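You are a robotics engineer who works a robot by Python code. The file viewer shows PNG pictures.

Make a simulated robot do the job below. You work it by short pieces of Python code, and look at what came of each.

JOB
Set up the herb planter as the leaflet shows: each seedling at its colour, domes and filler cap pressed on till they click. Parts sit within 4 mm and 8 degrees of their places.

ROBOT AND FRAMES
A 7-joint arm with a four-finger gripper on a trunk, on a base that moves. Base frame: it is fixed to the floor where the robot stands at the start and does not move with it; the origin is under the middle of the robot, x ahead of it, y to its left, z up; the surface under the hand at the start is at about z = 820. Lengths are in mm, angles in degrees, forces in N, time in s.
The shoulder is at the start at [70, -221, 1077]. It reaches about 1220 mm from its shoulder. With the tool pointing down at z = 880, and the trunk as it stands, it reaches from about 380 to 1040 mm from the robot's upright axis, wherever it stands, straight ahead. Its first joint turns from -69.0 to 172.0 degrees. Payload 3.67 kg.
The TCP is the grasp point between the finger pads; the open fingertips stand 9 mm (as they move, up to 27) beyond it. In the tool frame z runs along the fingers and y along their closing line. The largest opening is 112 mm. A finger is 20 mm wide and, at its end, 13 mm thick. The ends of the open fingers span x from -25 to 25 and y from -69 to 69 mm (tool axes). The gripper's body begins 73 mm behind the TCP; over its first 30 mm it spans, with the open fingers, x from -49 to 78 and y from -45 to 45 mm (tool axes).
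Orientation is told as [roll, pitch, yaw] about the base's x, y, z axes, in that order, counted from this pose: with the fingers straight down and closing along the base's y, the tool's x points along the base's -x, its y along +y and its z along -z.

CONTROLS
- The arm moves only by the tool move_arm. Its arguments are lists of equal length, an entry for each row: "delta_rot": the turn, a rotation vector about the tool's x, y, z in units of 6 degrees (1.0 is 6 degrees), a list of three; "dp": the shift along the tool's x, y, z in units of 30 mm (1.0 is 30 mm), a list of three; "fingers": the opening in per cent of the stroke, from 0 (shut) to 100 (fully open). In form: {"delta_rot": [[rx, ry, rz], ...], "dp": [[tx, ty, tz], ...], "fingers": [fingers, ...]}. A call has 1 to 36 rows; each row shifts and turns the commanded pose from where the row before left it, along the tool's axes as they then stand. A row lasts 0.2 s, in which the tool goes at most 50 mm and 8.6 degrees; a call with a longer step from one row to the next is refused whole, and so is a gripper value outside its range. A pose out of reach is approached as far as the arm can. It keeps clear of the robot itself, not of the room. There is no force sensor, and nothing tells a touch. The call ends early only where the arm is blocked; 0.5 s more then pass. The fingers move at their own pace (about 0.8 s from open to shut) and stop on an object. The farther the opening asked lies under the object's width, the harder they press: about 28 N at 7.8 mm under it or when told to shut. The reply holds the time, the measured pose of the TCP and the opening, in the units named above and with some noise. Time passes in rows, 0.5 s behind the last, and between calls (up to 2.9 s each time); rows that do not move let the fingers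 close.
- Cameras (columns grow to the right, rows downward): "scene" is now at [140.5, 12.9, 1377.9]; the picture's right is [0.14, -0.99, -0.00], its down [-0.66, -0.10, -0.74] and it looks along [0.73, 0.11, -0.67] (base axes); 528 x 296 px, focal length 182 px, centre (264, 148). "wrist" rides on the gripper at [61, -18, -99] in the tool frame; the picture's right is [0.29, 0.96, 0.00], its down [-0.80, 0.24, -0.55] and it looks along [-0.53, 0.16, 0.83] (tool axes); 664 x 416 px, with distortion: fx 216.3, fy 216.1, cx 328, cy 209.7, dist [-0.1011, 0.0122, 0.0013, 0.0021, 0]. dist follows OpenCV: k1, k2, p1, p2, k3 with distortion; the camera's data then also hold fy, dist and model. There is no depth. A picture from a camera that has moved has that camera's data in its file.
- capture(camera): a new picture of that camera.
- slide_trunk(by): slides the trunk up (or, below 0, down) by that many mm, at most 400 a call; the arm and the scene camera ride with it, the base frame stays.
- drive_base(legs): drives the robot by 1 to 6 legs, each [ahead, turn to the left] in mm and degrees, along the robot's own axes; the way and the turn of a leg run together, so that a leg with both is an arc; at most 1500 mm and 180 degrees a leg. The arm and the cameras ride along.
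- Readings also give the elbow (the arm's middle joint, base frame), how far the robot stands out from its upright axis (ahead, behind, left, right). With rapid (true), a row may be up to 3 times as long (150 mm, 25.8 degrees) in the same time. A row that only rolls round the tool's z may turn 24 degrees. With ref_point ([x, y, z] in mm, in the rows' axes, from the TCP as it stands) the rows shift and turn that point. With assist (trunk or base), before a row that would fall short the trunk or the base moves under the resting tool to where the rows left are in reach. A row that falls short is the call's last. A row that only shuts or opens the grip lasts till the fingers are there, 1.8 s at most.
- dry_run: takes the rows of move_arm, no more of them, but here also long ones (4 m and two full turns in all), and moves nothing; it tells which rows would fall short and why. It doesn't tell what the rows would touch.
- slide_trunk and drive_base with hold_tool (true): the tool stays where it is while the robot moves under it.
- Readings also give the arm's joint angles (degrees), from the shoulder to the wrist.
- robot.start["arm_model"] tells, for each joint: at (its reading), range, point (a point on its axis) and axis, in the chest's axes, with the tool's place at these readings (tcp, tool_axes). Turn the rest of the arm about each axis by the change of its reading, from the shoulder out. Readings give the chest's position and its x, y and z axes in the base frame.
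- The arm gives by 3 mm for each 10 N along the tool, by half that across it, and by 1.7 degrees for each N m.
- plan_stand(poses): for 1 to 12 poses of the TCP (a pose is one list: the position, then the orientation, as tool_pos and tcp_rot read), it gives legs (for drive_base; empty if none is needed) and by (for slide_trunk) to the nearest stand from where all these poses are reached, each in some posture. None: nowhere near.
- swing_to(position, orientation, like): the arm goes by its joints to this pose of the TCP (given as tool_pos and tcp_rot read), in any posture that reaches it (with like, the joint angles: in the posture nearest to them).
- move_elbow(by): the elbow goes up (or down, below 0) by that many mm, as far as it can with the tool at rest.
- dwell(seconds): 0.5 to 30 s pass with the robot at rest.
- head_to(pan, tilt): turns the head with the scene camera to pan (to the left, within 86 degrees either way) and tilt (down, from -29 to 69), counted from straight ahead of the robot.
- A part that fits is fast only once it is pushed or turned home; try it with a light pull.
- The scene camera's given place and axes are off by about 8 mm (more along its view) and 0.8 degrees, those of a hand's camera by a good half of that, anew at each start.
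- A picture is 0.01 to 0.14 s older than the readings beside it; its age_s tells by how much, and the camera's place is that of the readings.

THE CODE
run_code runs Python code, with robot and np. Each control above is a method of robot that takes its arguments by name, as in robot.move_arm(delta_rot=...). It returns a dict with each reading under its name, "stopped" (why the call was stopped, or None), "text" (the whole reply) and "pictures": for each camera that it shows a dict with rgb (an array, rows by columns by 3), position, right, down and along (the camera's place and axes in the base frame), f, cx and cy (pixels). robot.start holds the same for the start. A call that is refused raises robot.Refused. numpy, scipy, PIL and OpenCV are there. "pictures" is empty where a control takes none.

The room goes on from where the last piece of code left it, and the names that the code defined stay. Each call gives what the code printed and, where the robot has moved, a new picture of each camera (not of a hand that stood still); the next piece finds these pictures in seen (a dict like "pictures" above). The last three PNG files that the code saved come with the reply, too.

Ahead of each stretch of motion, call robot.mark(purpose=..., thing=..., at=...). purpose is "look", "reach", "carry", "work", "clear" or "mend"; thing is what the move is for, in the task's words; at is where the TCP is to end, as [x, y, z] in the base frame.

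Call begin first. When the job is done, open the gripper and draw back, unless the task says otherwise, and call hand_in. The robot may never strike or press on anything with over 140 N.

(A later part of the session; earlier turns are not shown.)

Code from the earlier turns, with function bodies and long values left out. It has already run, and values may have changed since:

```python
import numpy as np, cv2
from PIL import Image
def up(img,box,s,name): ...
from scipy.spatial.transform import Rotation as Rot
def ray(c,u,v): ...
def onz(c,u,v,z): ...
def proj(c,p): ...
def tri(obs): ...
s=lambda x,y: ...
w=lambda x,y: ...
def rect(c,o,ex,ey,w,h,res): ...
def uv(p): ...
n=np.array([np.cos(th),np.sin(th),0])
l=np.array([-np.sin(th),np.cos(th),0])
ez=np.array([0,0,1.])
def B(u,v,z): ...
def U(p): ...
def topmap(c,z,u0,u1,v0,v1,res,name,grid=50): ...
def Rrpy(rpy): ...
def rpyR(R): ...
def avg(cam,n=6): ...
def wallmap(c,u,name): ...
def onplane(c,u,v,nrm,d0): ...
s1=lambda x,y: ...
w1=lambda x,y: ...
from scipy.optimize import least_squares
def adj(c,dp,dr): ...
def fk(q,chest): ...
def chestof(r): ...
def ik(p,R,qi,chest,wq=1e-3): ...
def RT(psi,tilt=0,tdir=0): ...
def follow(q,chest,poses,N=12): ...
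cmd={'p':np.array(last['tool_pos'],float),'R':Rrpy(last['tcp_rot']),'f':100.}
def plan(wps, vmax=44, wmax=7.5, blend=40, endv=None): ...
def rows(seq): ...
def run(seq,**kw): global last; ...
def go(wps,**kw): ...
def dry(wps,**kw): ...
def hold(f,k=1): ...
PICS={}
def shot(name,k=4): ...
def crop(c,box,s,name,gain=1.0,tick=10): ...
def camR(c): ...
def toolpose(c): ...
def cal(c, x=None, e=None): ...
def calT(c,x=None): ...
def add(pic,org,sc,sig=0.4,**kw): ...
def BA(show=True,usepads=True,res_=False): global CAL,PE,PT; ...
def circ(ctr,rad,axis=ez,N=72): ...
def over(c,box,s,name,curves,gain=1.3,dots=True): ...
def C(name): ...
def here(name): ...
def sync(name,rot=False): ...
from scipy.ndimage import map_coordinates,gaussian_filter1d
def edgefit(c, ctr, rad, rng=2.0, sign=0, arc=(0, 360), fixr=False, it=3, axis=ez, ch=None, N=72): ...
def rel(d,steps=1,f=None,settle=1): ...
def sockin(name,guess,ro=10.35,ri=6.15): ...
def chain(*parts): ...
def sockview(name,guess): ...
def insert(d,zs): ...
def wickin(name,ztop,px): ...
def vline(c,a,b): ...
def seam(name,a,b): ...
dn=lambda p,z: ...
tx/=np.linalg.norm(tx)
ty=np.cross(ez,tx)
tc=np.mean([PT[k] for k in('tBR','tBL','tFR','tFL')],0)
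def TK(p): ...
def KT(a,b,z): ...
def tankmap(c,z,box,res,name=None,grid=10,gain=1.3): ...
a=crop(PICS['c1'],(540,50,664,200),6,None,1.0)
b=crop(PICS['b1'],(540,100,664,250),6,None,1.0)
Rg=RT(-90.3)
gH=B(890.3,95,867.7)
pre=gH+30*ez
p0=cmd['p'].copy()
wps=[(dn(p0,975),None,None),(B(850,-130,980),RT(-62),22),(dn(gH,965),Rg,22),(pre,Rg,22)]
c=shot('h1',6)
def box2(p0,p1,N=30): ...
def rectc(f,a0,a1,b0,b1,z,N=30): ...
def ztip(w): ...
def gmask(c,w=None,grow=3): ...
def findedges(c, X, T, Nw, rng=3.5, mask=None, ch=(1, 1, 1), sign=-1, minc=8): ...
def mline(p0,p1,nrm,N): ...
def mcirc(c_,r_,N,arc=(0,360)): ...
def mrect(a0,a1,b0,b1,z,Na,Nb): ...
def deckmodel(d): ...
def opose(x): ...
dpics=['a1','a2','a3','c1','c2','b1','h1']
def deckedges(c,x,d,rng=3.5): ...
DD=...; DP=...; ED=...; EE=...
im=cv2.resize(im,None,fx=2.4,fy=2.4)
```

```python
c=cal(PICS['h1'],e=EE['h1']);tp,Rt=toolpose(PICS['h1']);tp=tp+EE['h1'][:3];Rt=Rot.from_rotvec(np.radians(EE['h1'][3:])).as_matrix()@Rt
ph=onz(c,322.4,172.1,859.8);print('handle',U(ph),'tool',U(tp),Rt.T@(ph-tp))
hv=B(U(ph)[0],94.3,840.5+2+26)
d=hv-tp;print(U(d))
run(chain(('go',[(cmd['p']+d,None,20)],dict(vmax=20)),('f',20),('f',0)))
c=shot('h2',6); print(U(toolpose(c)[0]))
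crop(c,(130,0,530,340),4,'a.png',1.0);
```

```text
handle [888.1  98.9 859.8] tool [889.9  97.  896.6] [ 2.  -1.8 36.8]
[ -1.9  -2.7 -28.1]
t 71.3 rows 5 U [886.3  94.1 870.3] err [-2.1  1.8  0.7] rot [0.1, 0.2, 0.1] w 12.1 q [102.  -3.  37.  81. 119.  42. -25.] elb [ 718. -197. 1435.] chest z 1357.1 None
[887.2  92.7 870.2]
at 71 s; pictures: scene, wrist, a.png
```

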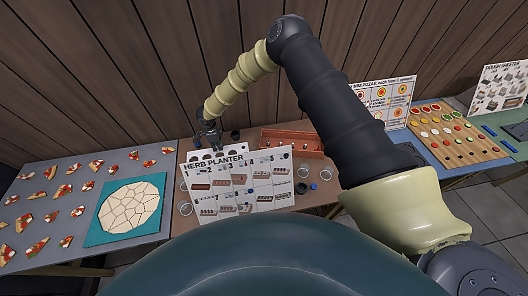

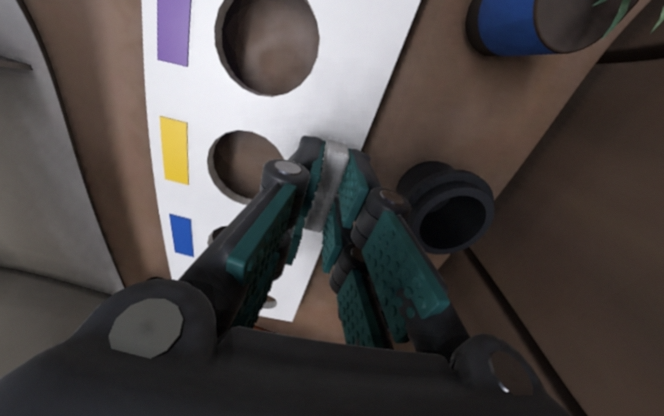

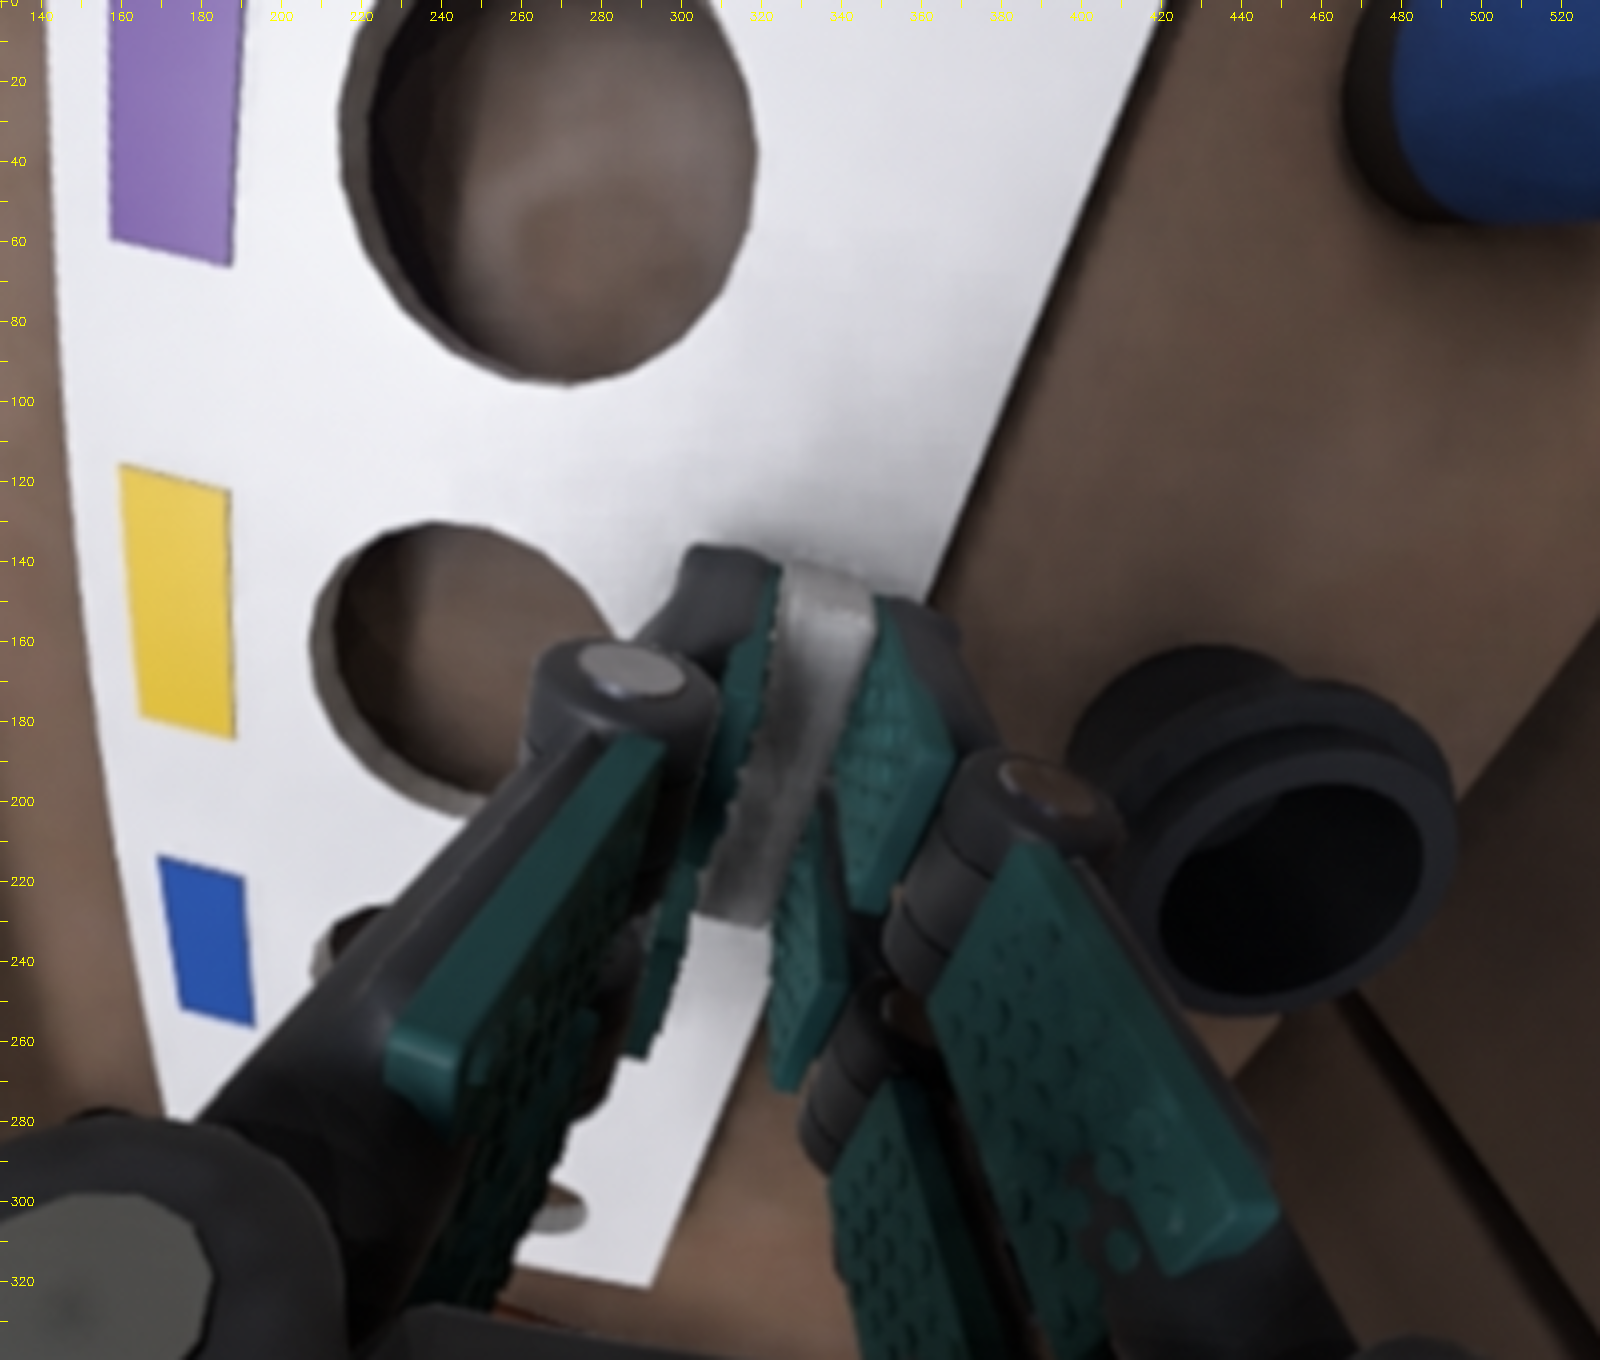

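```python
def fitobj(c,edgefn,model,x0,free=(1,1,1,1,1,1),rngs=(6,3,2),bias=0.38,sig=None):
    x=np.array(x0,float);fi=np.where(free)[0]
    for rg in rngs:
        I,Q,NN=edgefn(c,x,rg)
        def f(y):
            xx=x.copy();xx[fi]=y;o,M=opose(xx);r_=(((Q-proj(c,model[I]@M.T+o))*NN).sum(1)-bias)/.4
            return r_ if sig is None else np.r_[r_,(y-np.array(x0)[fi])/np.array(sig)[fi]]
        o=least_squares(f,x[fi],loss='cauchy');x[fi]=o.x
    sd=np.sqrt(np.diag(np.linalg.pinv(o.jac.T@o.jac)))
    return x,float(np.median(np.abs(o.fun))*.4),len(I),sd,Q
DM=deckmodel(DD)[0]; dfn=lambda c,x,rg:deckedges(c,x,DD,rg)
x,md,N,sd,Q=fitobj(cal(PICS['h2']),dfn,DM,np.r_[DP,0,0]); print(x.round(2).tolist(),md,N,sd.round(2).tolist())
tp,Rt=toolpose(PICS['h2']);o_,M_=opose(x);DT=(Rt.T@(o_-tp),Rt.T@M_);print(DT[0],(DT[1]*1000))
# tank rim profile: average the picture across each wall
def rimprof(name,side,z=888.3):
    c=C(name) if name in PE else cal(PICS[name]);m=gmask(c);s_=np.arange(-12,8,.25)
    out=[]
    for t_ in (np.linspace(-150,150,61) if side in'fb' else np.linspace(-50,50,31)):
        Pq=np.array([KT(t_,(65.5+k)*(1 if side=='b' else -1),z) if side in'fb' else KT((170+k)*(1 if side=='r' else -1),t_,z) for k in s_]);q=proj(c,Pq)
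        if ((Pq-c['position'])@c['along']/np.linalg.norm(Pq-c['position'],axis=1)).min()<.45 or q.min()<2 or q[:,0].max()>660 or q[:,1].max()>412 or m[q[:,1].astype(int),q[:,0].astype(int)].any(): continue
        out.append(map_coordinates(c['rgb'][...,0].astype(float),[q[:,1],q[:,0]],order=3))
    return s_,np.array(out),TK(c['position'])
import matplotlib;matplotlib.use('Agg');import matplotlib.pyplot as plt
fig,ax=plt.subplots(2,2,figsize=(15,10))
for a_,side in zip(ax.ravel(),'fblr'):
    for nm in('a4','a5','a9','f1','f4','f5','d3','b3'):
        s_,o,cp=rimprof(nm,side)
        if len(o)>4:a_.plot(s_,o.mean(0),label=nm+str(cp.round()))
    a_.legend();a_.set_title(side);a_.grid()
fig.savefig('a.png',dpi=100)
```

```text
[840.84, 93.99, 841.45, -0.2, 0.16, 0.16] 0.13299470541424507 122 [0.06, 0.06, 0.11, 0.04, 0.16, 0.09]
[  1.2 -46.3  28.8] [[-1000.     -2.6    -1.1]
 [   -2.6  1000.     -4.2]
 [    1.1    -4.2 -1000. ]]
Traceback (most recent call last):
  File "code59", line 24, in <module>
    import matplotlib;matplotlib.use('Agg');import matplotlib.pyplot as plt
    ^^^^^^^^^^^^^^^^^
ModuleNotFoundError: No module named 'matplotlib'
at 71 s; pictures: none, as the robot has not moved
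```

```python
ims=[]
for side in 'fblr':
    im=np.full((450,780,3),255,np.uint8);k=0
    for g_ in range(-12,8): cv2.line(im,(int((g_+12)*39),0),(int((g_+12)*39),450),(215,215,215),1);cv2.putText(im,str(g_),(int((g_+12)*39)+2,445),0,.4,(0,0,0))
    for nm,col in zip(('a4','a5','a9','f1','f4','f5','d3','b3'),[(255,0,0),(0,160,0),(0,0,255),(0,170,170),(200,0,200),(200,130,0),(0,0,0),(120,120,120)]):
        s_,o,cp=rimprof(nm,side)
        if len(o)>4:
            cv2.polylines(im,[np.c_[(s_+12)*39,440-o.mean(0)*1.9].astype(np.int32)],False,col,2);k+=1;cv2.putText(im,side+' '+nm+str(cp.round()),(5,15*k),0,.45,col)
    ims.append(im)
Image.fromarray(np.vstack([np.hstack(ims[:2]),np.hstack(ims[2:])])).save('a.png')
```

```text
at 71 s; pictures: a.png
```

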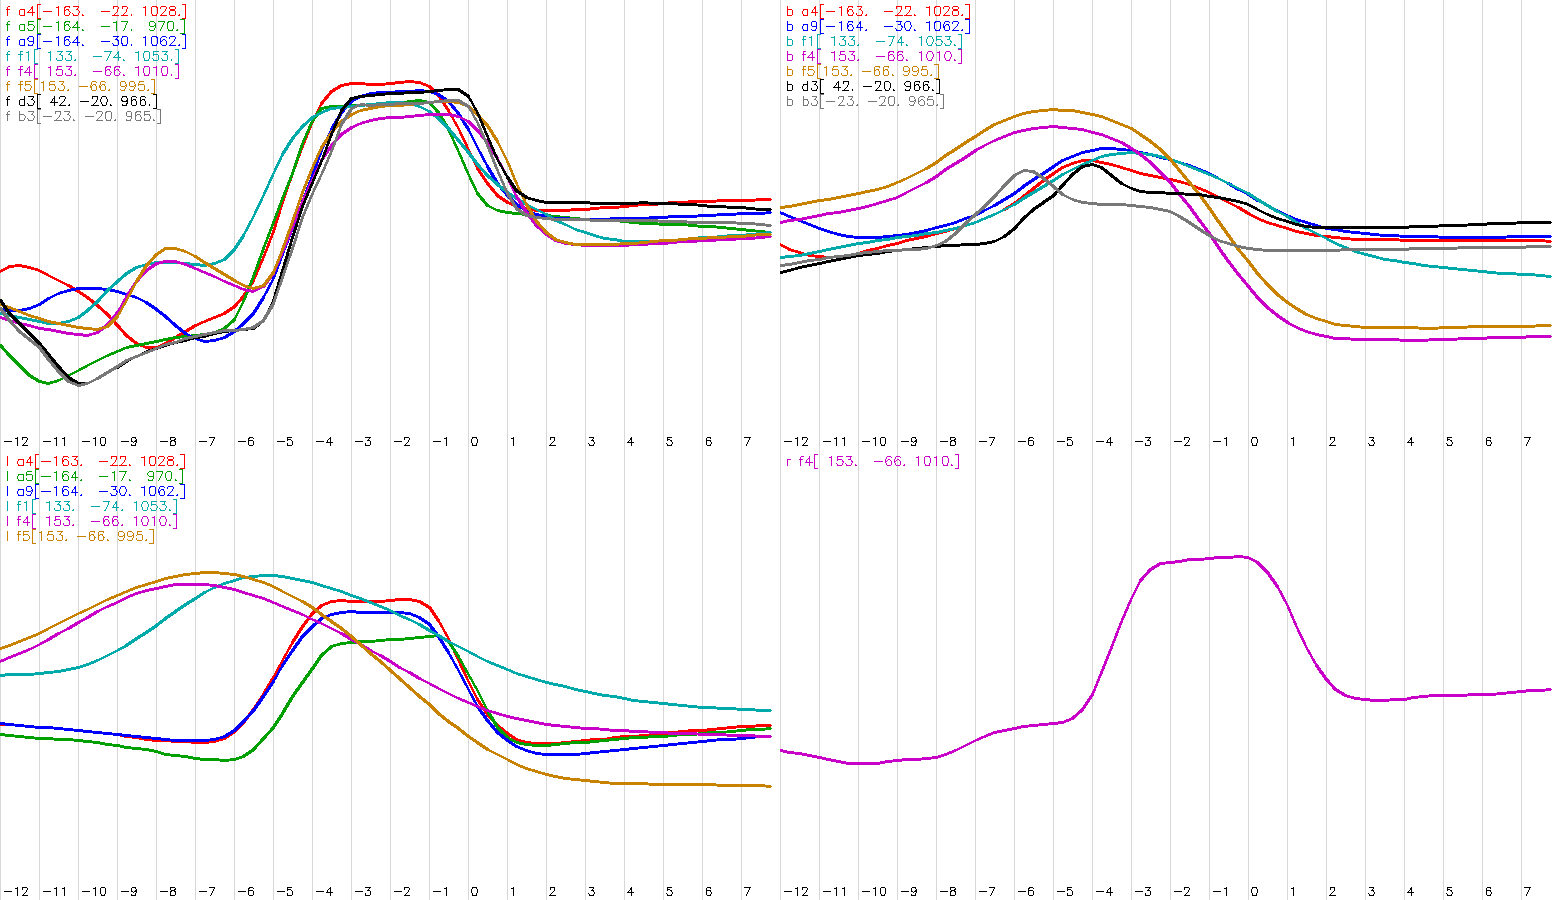

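```python
def toolfor(xo,DT):
    o,M=opose(xo);R=M@DT[1].T;return o-R@DT[0],R
tyaw=np.degrees(np.arctan2(ty@l,ty@n))
tgt,Rd=toolfor([*U(tc)[:2],888.3+8+12,tyaw,0,0],DT); print(U(tgt),rpyR(Rd))
robot.mark(purpose="carry",thing="deck",at=(tgt-30*ez).tolist())
p0=cmd['p'].copy()
run(chain(('go',[(dn(p0,990),None,None),(dn(tgt,990),Rd,None),(tgt,Rd,None)],dict(vmax=34,blend=30)),('f',0)))
c=shot('h3',6); print(U(toolpose(c)[0]))
crop(c,(80,0,530,350),3.5,'a.png',1.2);
```

```text
[ 871.6 -320.5  936.9] [ -0.2  -0.1 -91. ]
t 75.8 rows 20 U [ 871.3 -318.4  936.8] err [-0.3  2.1 -0.1] rot [0.11, -0.18, 0.22] w 12.1 q [116.  31.  22. 100. 115.  38. -31.] elb [ 624. -497. 1528.] chest z 1357.2 None
[ 871.1 -320.1  935.6]
at 76 s; pictures: scene, wrist, a.png
```

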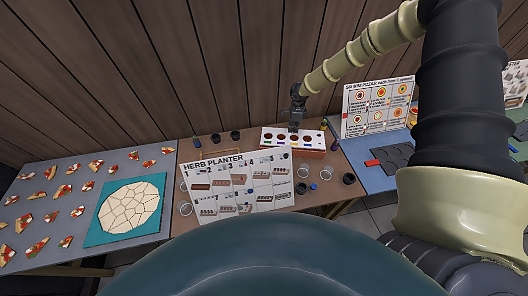

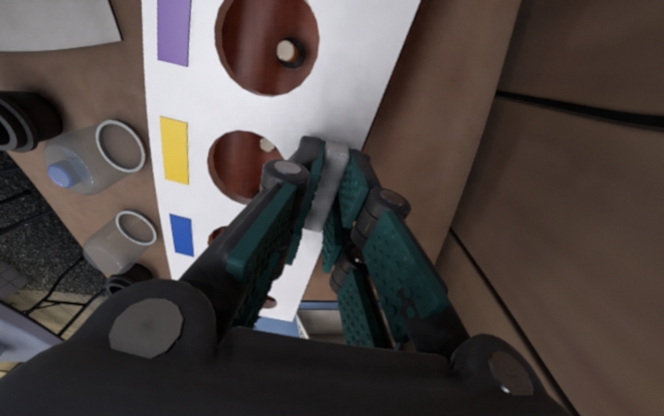

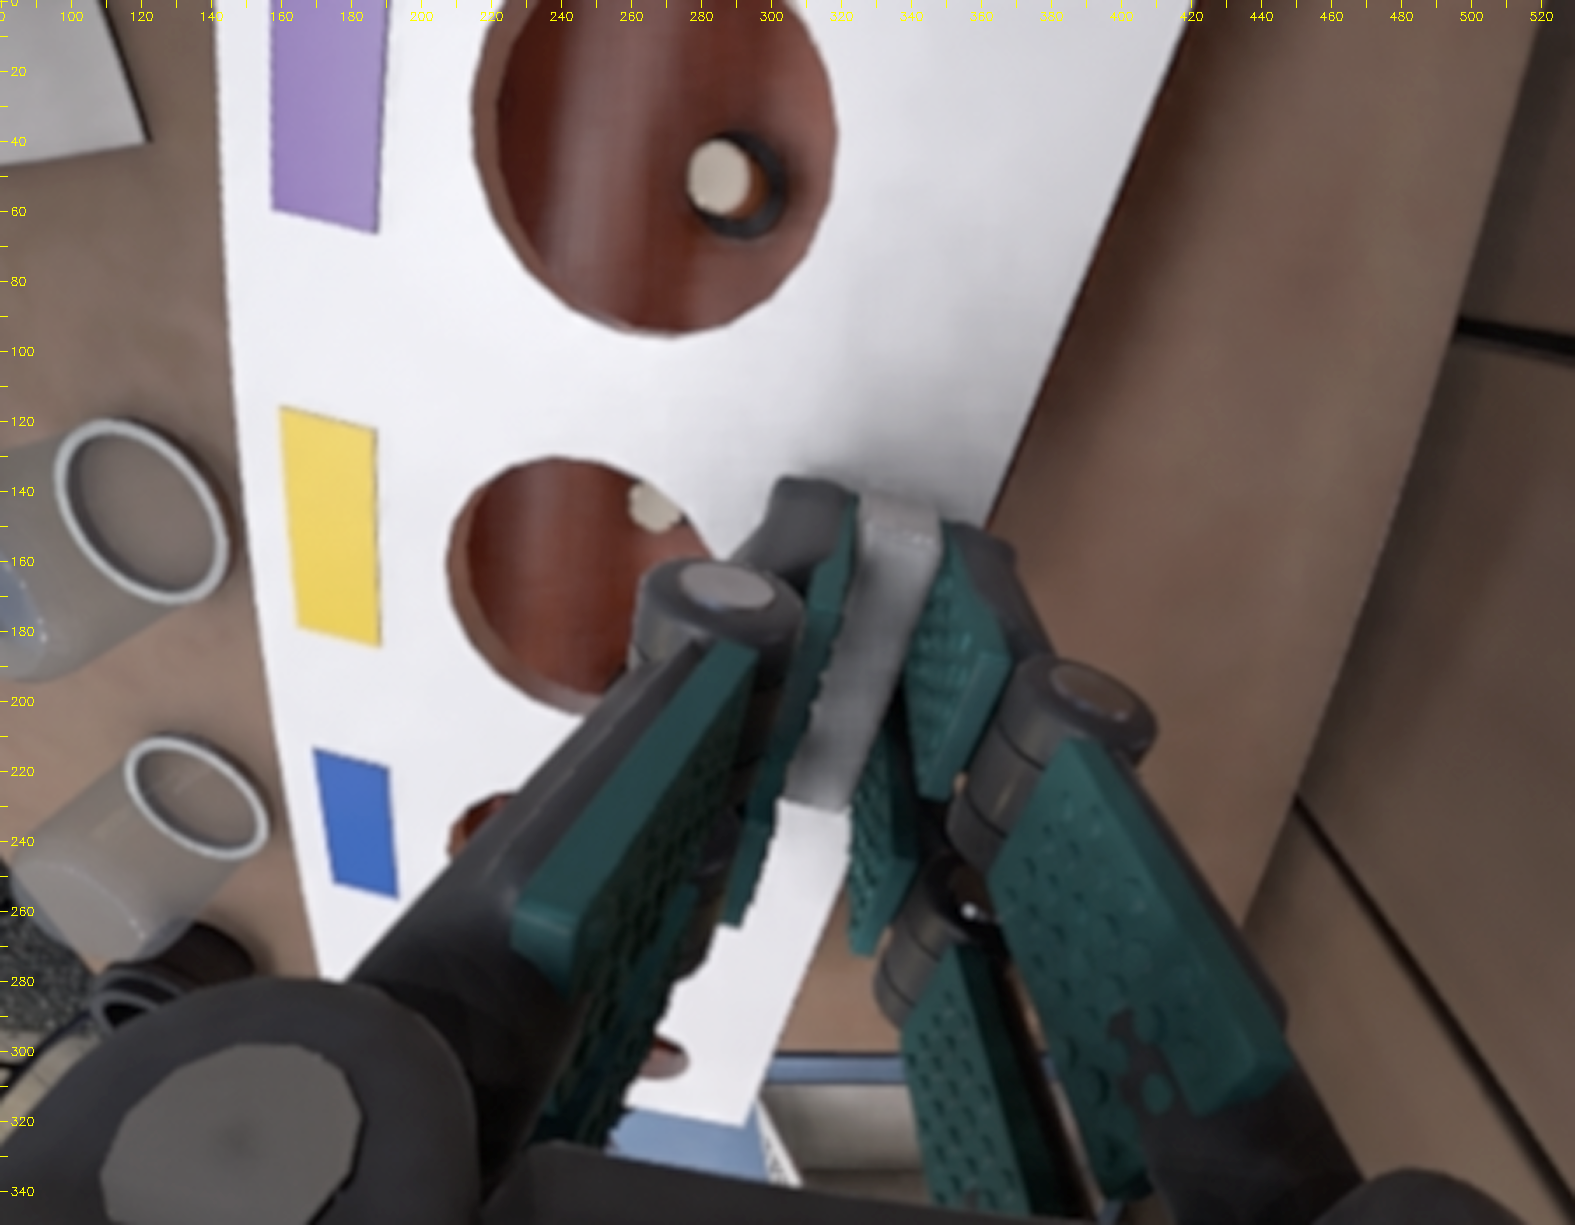

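```python
WP=dict(tank=[827.8,-305.3,888.3,-17.87,170.4,65.7,165.7,61.0],wz=[855.,6.],
  w1=list(U(KT(-127.5,0,0))[:2]),w2=list(U(KT(-59.5,0,0))[:2]),w3=list(U(KT(8.5,0,0))[:2]),w4=list(U(KT(76.5,0,0))[:2]),
  dz=[823.,28.6,25.],d1=[654.,-315.],d2=[619.,-424.],foot=[701.2,-225.8,823.,0.],back=[1022.,0.],sz=[833.,10.3])
c=cal(PICS['h3'])
for k,px in (('d1',(120.6,145.5)),('d2',(136.2,227))): WP[k]=list(U(onz(c,*px,823))[:2]); print(WP[k])
def tf(m,o,M): return m[0]@M.T+o,m[1]@M.T,m[2]@M.T
I3=np.c_[n,l,ez]
def world(W):
    out={};t=W['tank'];o,M=opose(t[:4])
    for nm,m in zip('frbl',mrect(-t[4],t[4],-t[5],t[5],0,40,16)): out['to'+nm]=tf(m,o,M)
    for nm,m in zip('frbl',mrect(-t[6],t[6],-t[7],t[7],0,40,16)): out['ti'+nm]=tf(m,o,M)
    for k in('w1','w2','w3','w4'): out[k]=tf(mcirc((*W[k],W['wz'][0]),W['wz'][1],14),0,I3)
    for k in('d1','d2'):
        out[k+'o']=tf(mcirc((*W[k],W['dz'][0]),W['dz'][1],24),0,I3);out[k+'i']=tf(mcirc((*W[k],W['dz'][0]),W['dz'][2],24),0,I3)
    o,M=opose(W['foot']);out['fb']=tf(mline((-150,0,0),(0,0,0),(0,1,0),20),o,M);out['fr']=tf(mline((0,-150,0),(0,0,0),(1,0,0),20),o,M)
    o,M=opose([W['back'][0],-300,820,W['back'][1]]);out['back']=tf(mline((-250,0,0),(250,0,0),(0,1,0),50),o,M)
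    return out
def worldedges(c,W,rg,mask,skip=()):
    wm=world(W);E={};cp=c['position']
    for k,(X,T,Nw) in wm.items():
        if k in skip: continue
        facing=((cp-X)*Nw).sum(1)/np.linalg.norm(cp-X,axis=1)
        if k[:2]=='to': sel=facing<.05;ch=(1,0,0);sg=-1;mc=4
        elif k[:2]=='ti': sel=(facing>-.45);ch=(1,0,0);sg=1;mc=8
        elif k[0]=='w': sel=facing<9;ch=(0,0,1);sg=-1;mc=10
        elif k[0]=='d': sel=facing<9;ch=(0,0,1);sg=-1 if k[-1]=='o' else 1;mc=12
        elif k[0]=='f': sel=facing<9;ch=(0,0,1);sg=-1;mc=8
        else: sel=facing<9;ch=(1,1,1);sg=-1;mc=3
        ii=np.where(sel)[0]
        if len(ii)==0: continue
        i,q,nn=findedges(c,X[ii],T[ii],Nw[ii],rg,mask,ch,sg,mc)
        if len(i)>2:E[k]=(ii[i],q,nn*-sg)
    return E
def packW(W): return np.concatenate([W[k] for k in W])
def unpackW(x):
    W={};i=0
    for k in WP: W[k]=list(x[i:i+len(WP[k])]);i+=len(WP[k])
    return W
def tankmask(c):
    m=np.zeros((416,664),np.uint8)
    Pq=np.array([KT(a,b,z) for a in np.linspace(-170,170,12) for b in(-66,66) for z in(820,888)]);d=Pq-c['position'];ok=d@c['along']/np.linalg.norm(d,axis=1)>.38
    if ok.sum()>2: cv2.fillConvexPoly(m,cv2.convexHull(np.clip(proj(c,Pq[ok]),-500,1200).astype(np.int32)),1)
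    return m>0
def deckmask(c,x,holes=True):
    o,M=opose(x);m=np.zeros((416,664),np.uint8);ys,xs=np.mgrid[0:416,0:664]
    if 'UD' not in globals():
        globals()['UD']=cv2.undistortPointsIter(np.c_[xs.ravel(),ys.ravel()].astype(float)[:,None],np.array([[c['f'],0,c['cx']],[0,c['fy'],c['cy']],[0,0,1]]),np.array(c['dist'],float),None,None,(3,60,1e-8))[:,0]
    D=(c['along']+UD[:,:1]*c['right']+UD[:,1:]*c['down'])@M;oc=(c['position']-o)@M;mm=np.zeros(len(D),bool)
    for z in(0,-8):
        t=(z-oc[2])/D[:,2];Pq=oc+t[:,None]*D;ins=(t>0)&(abs(Pq[:,0])<165)&(abs(Pq[:,1])<60)
        if holes:
            for k in range(4): ins&=np.hypot(Pq[:,0]-DD[2]-68*k,Pq[:,1])>24.4
        mm|=ins
    return cv2.dilate(mm.reshape(416,664).astype(np.uint8),np.ones((5,5),np.uint8))>0
def deckinhand(name):
    c=cal(PICS[name]);tp,Rt=toolpose(PICS[name]);o=tp+Rt@DT[0];M=Rt@DT[1]
    x0=np.r_[U(o),np.degrees(np.arctan2(M[:,1]@l,M[:,1]@n)),0,0]
    x,md,N,sd,Q=fitobj(c,dfn,DM,x0);o_,M_=opose(x);return x,(Rt.T@(o_-tp),Rt.T@M_),md
xh3,DT3,md=deckinhand('h3');print(xh3.round(2).tolist(),DT3[0],(DT3[1]*1000),md)
wpics=['a4','a5','a9','c3','b3','b4','d3','f1','f4','f5','h3']
MK={k:gmask(PICS[k]) for k in wpics};MK['h3']|=deckmask(cal(PICS['h3']),xh3)
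SKIP={k:() for k in wpics}
SKIP.update(a4=('w1','w2','w3','w4'),a5=('w1','w2','w3','w4'),a9=('w2','w3','w4'),c3=('w2','w3','w4'),b3=('w3','w4'),b4=('w3','w4'),d3=('w4',))
for k in wpics: EE[k]=PE.get(k,np.zeros(6))
def fitworld(wpics,rgs=(5,3,2)):
    global WP,WE
    W0_=packW(WP);nW=len(W0_)
    for rg in rgs:
        WE={k:worldedges(cal(PICS[k],e=EE[k]),WP,rg,MK[k],SKIP[k]) for k in wpics}
        def f(x):
            wm=world(unpackW(x[:nW]));E=x[nW:].reshape(-1,6);res=[]
            for i,k in enumerate(wpics):
                e=WE[k];X=np.vstack([wm[p][0][e[p][0]] for p in e]);Q=np.vstack([e[p][1] for p in e]);NN=np.vstack([e[p][2] for p in e])
                res.append((((Q-proj(cal(PICS[k],e=E[i]),X))*NN).sum(1)-.3)/.5)
            return np.concatenate(res+[(E/[.8,.8,.8,.12,.12,.12]).ravel(),(x[:nW]-W0_)/3])
        o=least_squares(f,np.r_[packW(WP),np.concatenate([EE[k] for k in wpics])],loss='cauchy',max_nfev=25)
        WP=unpackW(o.x[:nW]);EE.update(dict(zip(wpics,o.x[nW:].reshape(-1,6))))
    print({k:np.round(v,2).tolist() for k,v in WP.items()},np.median(np.abs(o.fun))*.5)
    for k in wpics: print(k,EE[k].round(2).tolist(),{p:len(v[0]) for p,v in WE[k].items()})
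fitworld(wpics)
def showW(k,name):
    c=cal(PICS[k],e=EE[k]);im=cv2.resize(c['rgb'],None,fx=2.4,fy=2.4,interpolation=cv2.INTER_CUBIC);wm=world(WP)
    for p,e in WE[k].items():
        for q,q2 in zip(e[1],proj(c,wm[p][0][e[0]])):
            cv2.circle(im,tuple(((q+.5)*2.4).astype(int).tolist()),2,(0,255,0) if np.linalg.norm(q-q2)<1 else (255,0,0),-1)
    Image.fromarray(im).save(name)
showW('h3','a.png');showW('b3','b.png');showW('f1','c.png')
```

```text
[np.float64(656.7953879644622), np.float64(-315.2907981615524)]
[np.float64(620.5831573157108), np.float64(-422.57715740967245)]
[827.24, -305.09, 906.79, -17.54, 0.17, 0.25] [  1.2 -46.3  28.9] [[-1000.     -3.2    -1.9]
 [   -3.2  1000.     -4.1]
 [    2.     -4.1 -1000. ]] 0.12913239691264622
{'tank': [827.52, -305.81, 887.58, -17.79, 170.29, 65.98, 165.82, 60.97], 'wz': [856.29, 5.64], 'w1': [866.45, -185.29], 'w2': [845.44, -249.07], 'w3': [825.18, -312.49], 'w4': [804.43, -377.29], 'dz': [826.52, 27.77, 24.71], 'd1': [658.35, -317.01], 'd2': [622.25, -423.59], 'foot': [700.53, -226.12, 823.65, 0.07], 'back': [1021.82, -0.04], 'sz': [833.0, 10.3]} 0.09157242374999075
a4 [-0.7, -0.57, 0.24, -0.1, 0.06, 0.08] {'tof': 13, 'tob': 13, 'tol': 16, 'tif': 12, 'tib': 9, 'til': 16, 'd1o': 21, 'd1i': 24, 'd2o': 6, 'd2i': 4, 'fb': 16, 'fr': 20, 'back': 23}
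a5 [-0.28, -0.28, 0.73, -0.05, 0.04, 0.16] {'tof': 13, 'tob': 5, 'tol': 14, 'tif': 8, 'til': 15, 'd1o': 24, 'd1i': 24, 'fb': 14, 'fr': 16, 'back': 22}
a9 [1.14, 0.58, -0.18, -0.04, -0.05, 0.13] {'tof': 8, 'tob': 25, 'tol': 16, 'tif': 6, 'tib': 22, 'til': 16, 'w1': 14, 'd1o': 12, 'd1i': 11, 'fb': 18, 'fr': 20, 'back': 21}
c3 [-0.27, -0.06, -0.05, -0.1, 0.07, 0.09] {'tof': 12, 'tob': 12, 'tif': 8, 'w1': 14, 'd1o': 24, 'd1i': 24, 'd2o': 13, 'd2i': 14, 'fb': 6, 'fr': 11, 'back': 23}
b3 [0.54, 0.52, 0.45, -0.01, 0.0, -0.0] {'tof': 12, 'tob': 12, 'tif': 7, 'w2': 8, 'd1o': 24, 'd1i': 24, 'd2o': 24, 'd2i': 24, 'back': 22}
b4 [-0.26, -0.1, 1.68, -0.1, 0.1, -0.09] {'tof': 12, 'tob': 9, 'tif': 5, 'w2': 7, 'd1o': 24, 'd1i': 24, 'd2o': 24, 'd2i': 24, 'back': 21}
d3 [0.23, 0.44, -0.52, 0.0, -0.01, -0.01] {'tof': 12, 'tor': 3, 'tob': 10, 'tif': 8, 'w3': 9, 'd1o': 12, 'd1i': 12, 'd2o': 24, 'd2i': 24, 'back': 23}
f1 [-1.26, -1.03, -0.89, -0.03, -0.04, -0.06] {'tof': 24, 'tor': 3, 'tob': 20, 'tol': 14, 'tif': 40, 'tir': 3, 'tib': 10, 'w1': 14, 'w2': 14, 'w3': 14, 'w4': 10, 'd1o': 8, 'd1i': 7, 'fb': 17, 'fr': 3, 'back': 20}
f4 [-0.04, 0.33, 0.59, -0.04, -0.11, -0.11] {'tof': 35, 'tor': 6, 'tob': 13, 'tol': 12, 'tif': 39, 'tir': 5, 'tib': 11, 'w1': 14, 'w2': 14, 'w3': 14, 'd1o': 8, 'd1i': 8, 'fb': 9, 'fr': 4, 'back': 10}
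f5 [0.07, 0.92, 0.0, -0.05, -0.24, -0.1] {'tof': 33, 'tor': 5, 'tob': 12, 'tol': 12, 'tif': 35, 'tir': 5, 'tib': 10, 'w1': 14, 'w2': 14, 'w3': 14, 'd1o': 8, 'd1i': 7, 'fb': 6, 'fr': 4, 'back': 8}
h3 [0.75, -0.68, 0.29, -0.01, 0.04, -0.01] {'w2': 14, 'w3': 7, 'd1o': 24, 'd1i': 24, 'd2o': 24, 'd2i': 24, 'fb': 3, 'fr': 15, 'back': 23}
at 76 s; pictures: a.png, b.png, c.png
```

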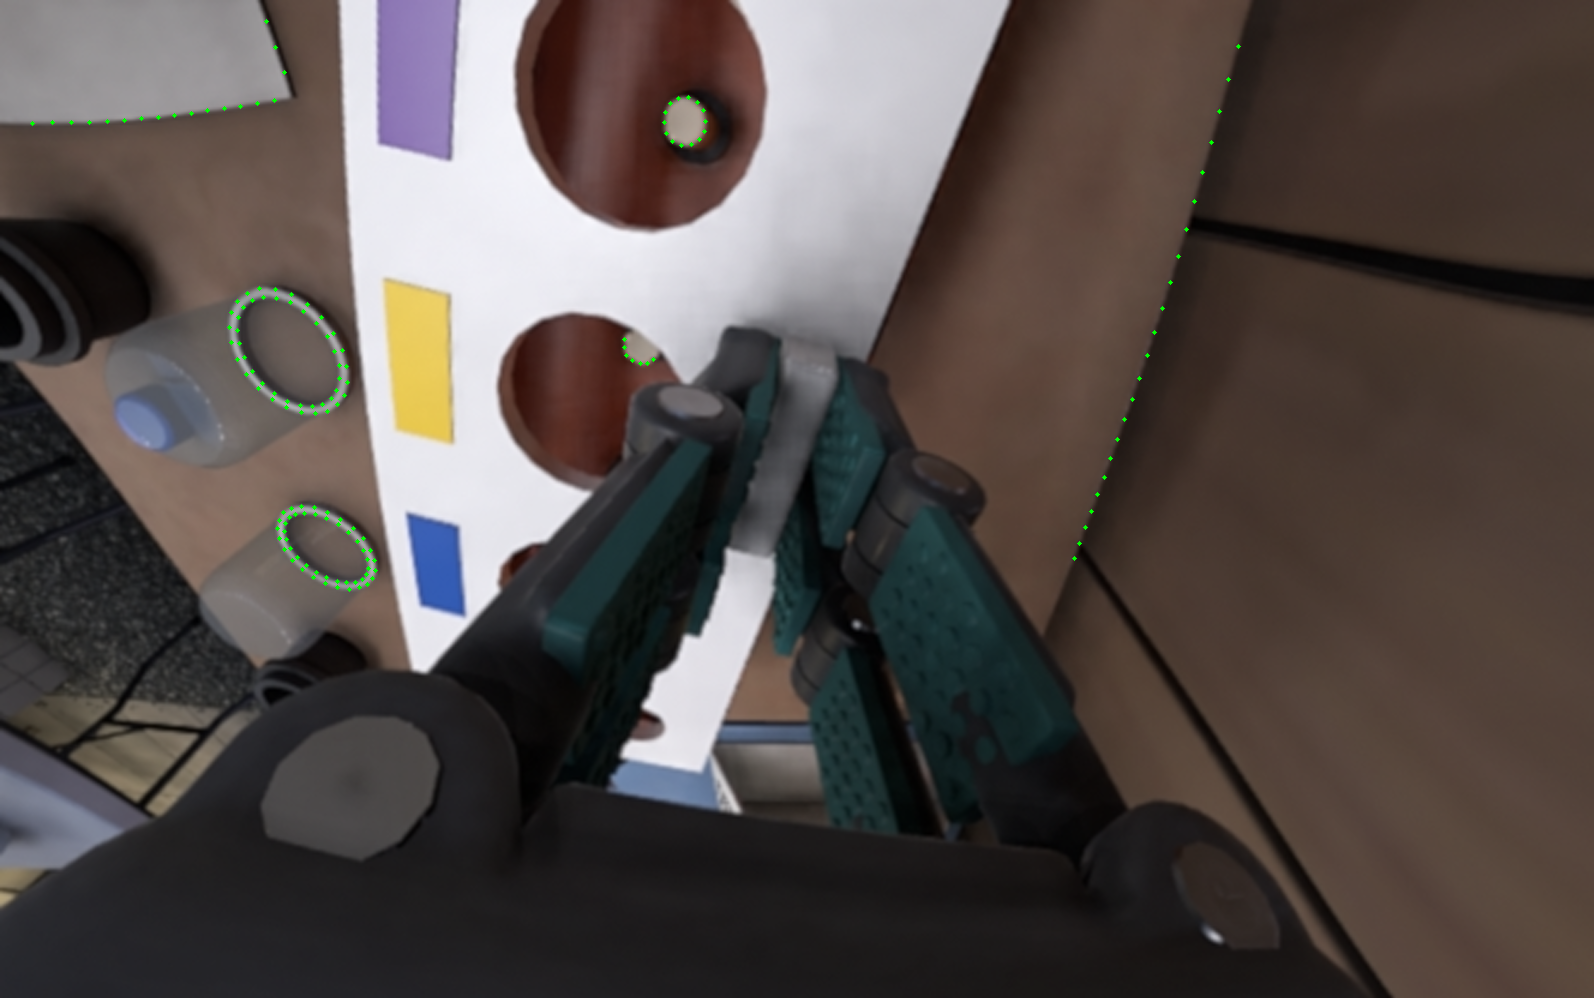

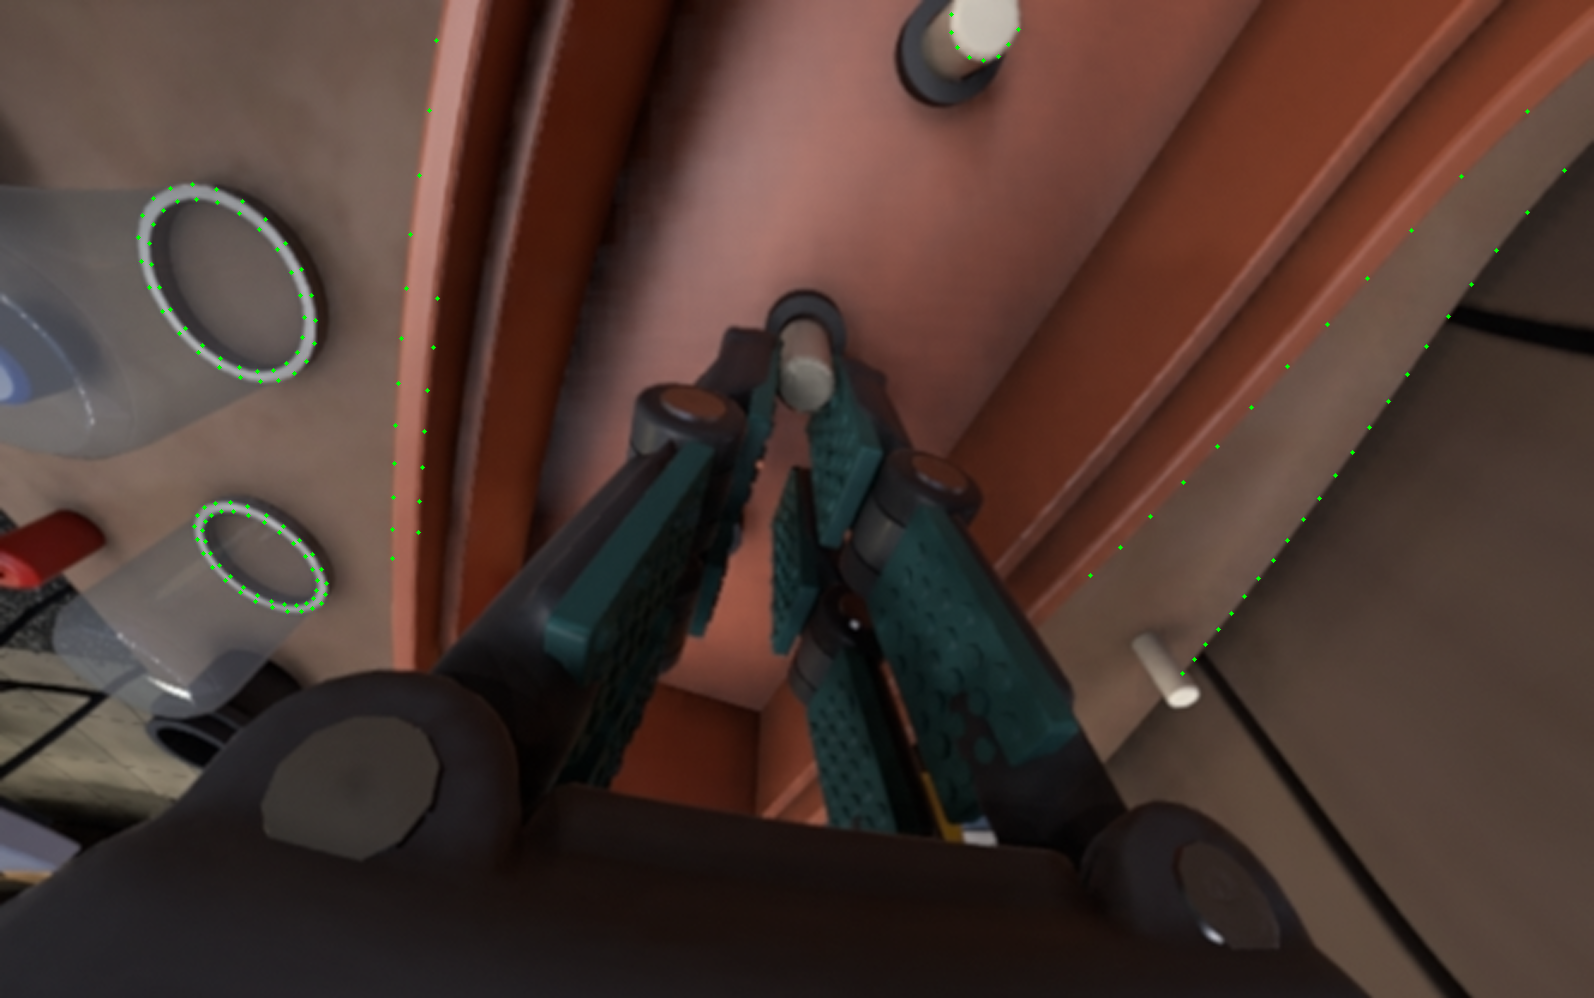

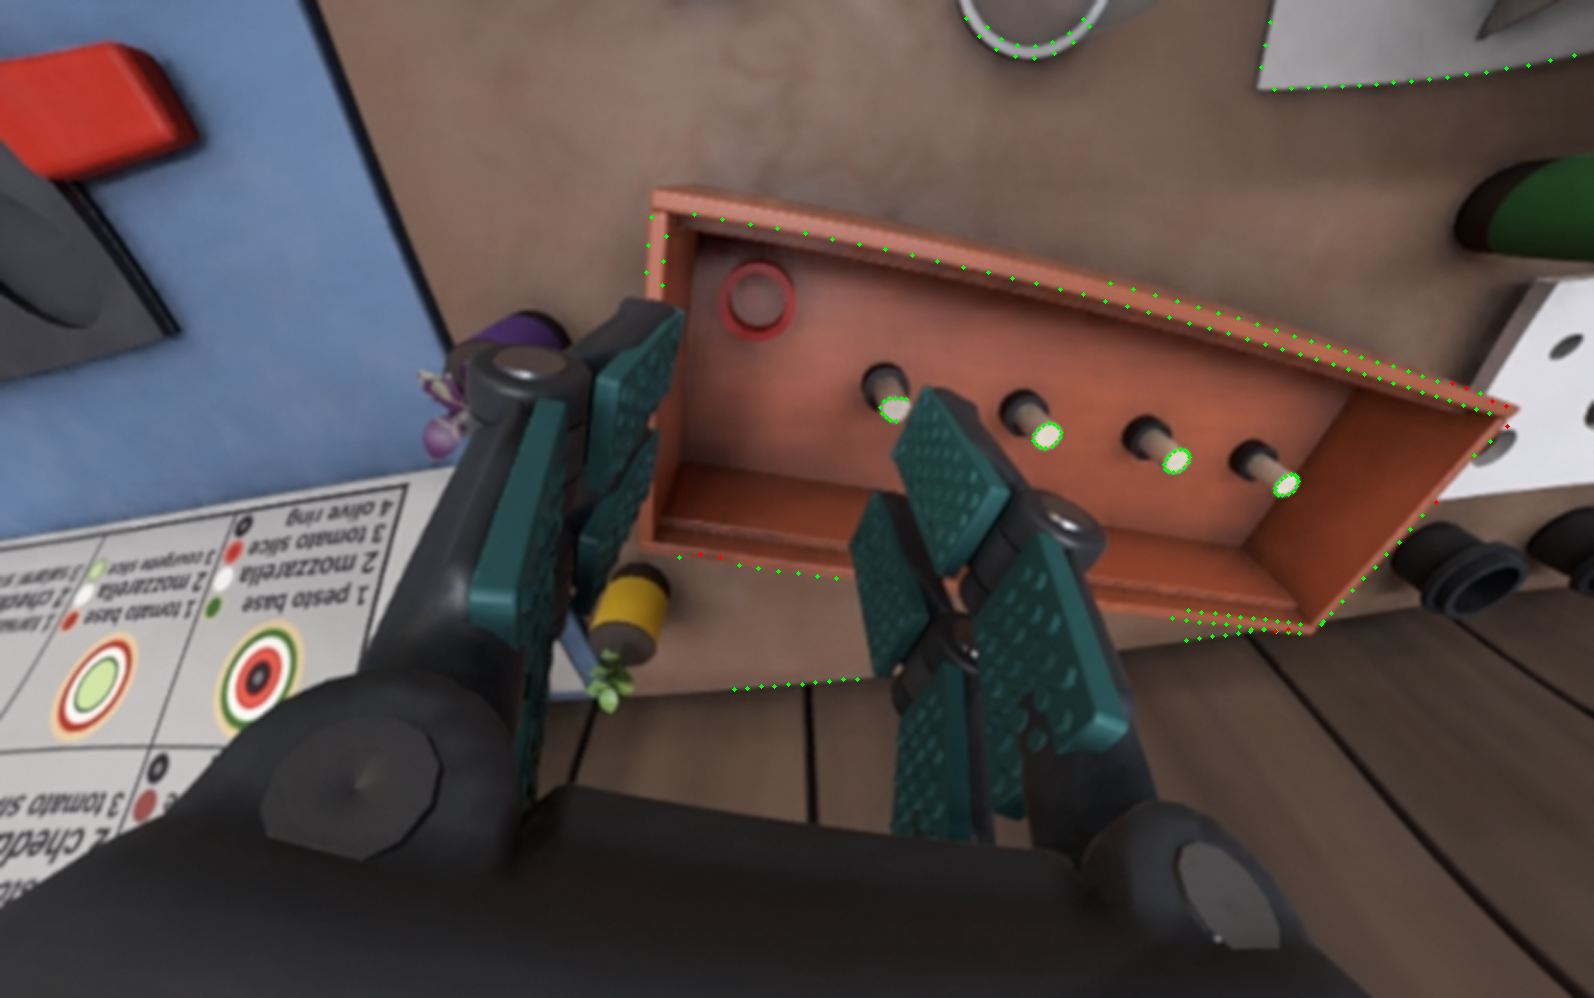

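```python
def settank():
    global tc,tx,ty,tyaw
    tc,M=opose(WP['tank'][:4]);tx,ty=M[:,0],M[:,1];tyaw=WP['tank'][3]
settank()
def regpic(k,mask,skip=(),rgs=(4,2.5,2)):
    e=np.zeros(6);wm=world(WP)
    for rg in rgs:
        E=worldedges(cal(PICS[k],e=e),WP,rg,mask,skip)
        X=np.vstack([wm[p][0][E[p][0]] for p in E]);Q=np.vstack([E[p][1] for p in E]);NN=np.vstack([E[p][2] for p in E])
        o=least_squares(lambda e:np.r_[(((Q-proj(cal(PICS[k],e=e),X))*NN).sum(1)-.3)/.5,e/[.8,.8,.8,.12,.12,.12]],e,loss='cauchy');e=o.x
    EE[k]=e;WE[k]=E;print('reg',k,e.round(2).tolist(),len(X),(np.median(np.abs(o.fun))*.5).round(2));return e
def truetool(k):
    p,R=toolpose(PICS[k]);e=EE[k];return p+e[:3],Rot.from_rotvec(np.radians(e[3:])).as_matrix()@R
def deckrel(k,DTk):
    p,R=truetool(k);o=p+R@DTk[0];M=R@DTk[1];Mt=np.c_[tx,ty,ez];rv=np.degrees(Rot.from_matrix(Mt.T@M).as_rotvec())
    print('deck in tank',TK(o).round(2).tolist(),'rot a,b,z',rv.round(2).tolist(),'corners z',[round((o+M@[a,b,-8])[2],1) for a in(-165,165) for b in(-60,60)]);return o,M
o,M=deckrel('h3',DT3)
def moveobj(o,M,o2,M2):
    # rigid move of the command that takes object pose (o,M) to (o2,M2)
    Q=M2@M.T;return o2+Q@(cmd['p']-o),Q@cmd['R']
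Mt=np.c_[tx,ty,ez]
p1,R1=moveobj(o,M,KT(-0.1,0,887.6+8+2.0),Mt);print(U(p1-cmd['p']))
p0=cmd['p'].copy()
run([(dn(p1,p0[2]-2),R1,0),(dn(p1,(p0[2]+p1[2])/2-1),R1,0),(p1,R1,0)])
c=shot('h4',6);x,DT4,md=deckinhand('h4');print(DT4[0]-DT3[0],md);regpic('h4',gmask(c)|deckmask(cal(c),x));o,M=deckrel('h4',DT4)
crop(c,(80,0,530,350),3.5,'a.png',1.2);
```

```text
deck in tank [0.06, 0.27, 907.12] rot a,b,z [0.13, 0.23, 0.23] corners z [np.float64(899.7), np.float64(899.9), np.float64(898.3), np.float64(898.6)]
[-0.2  0.1 -9.6]
t 76.8 rows 3 U [ 871.8 -319.1  926.3] err [ 0.3  1.3 -1. ] rot [0.42, 0.0, 0.05] w 12.1 q [116.  31.  23.  99. 115.  37. -30.] elb [ 629. -495. 1522.] chest z 1357.3 None
[ 0.  0. -0.] 0.12124015146998704
reg h4 [0.07, 0.06, 1.02, -0.04, -0.09, 0.09] 167 0.08
deck in tank [-0.55, -0.02, 897.9] rot a,b,z [-0.23, 0.16, -0.2] corners z [np.float64(890.6), np.float64(890.1), np.float64(889.7), np.float64(889.2)]
at 77 s; pictures: scene, wrist, a.png
```

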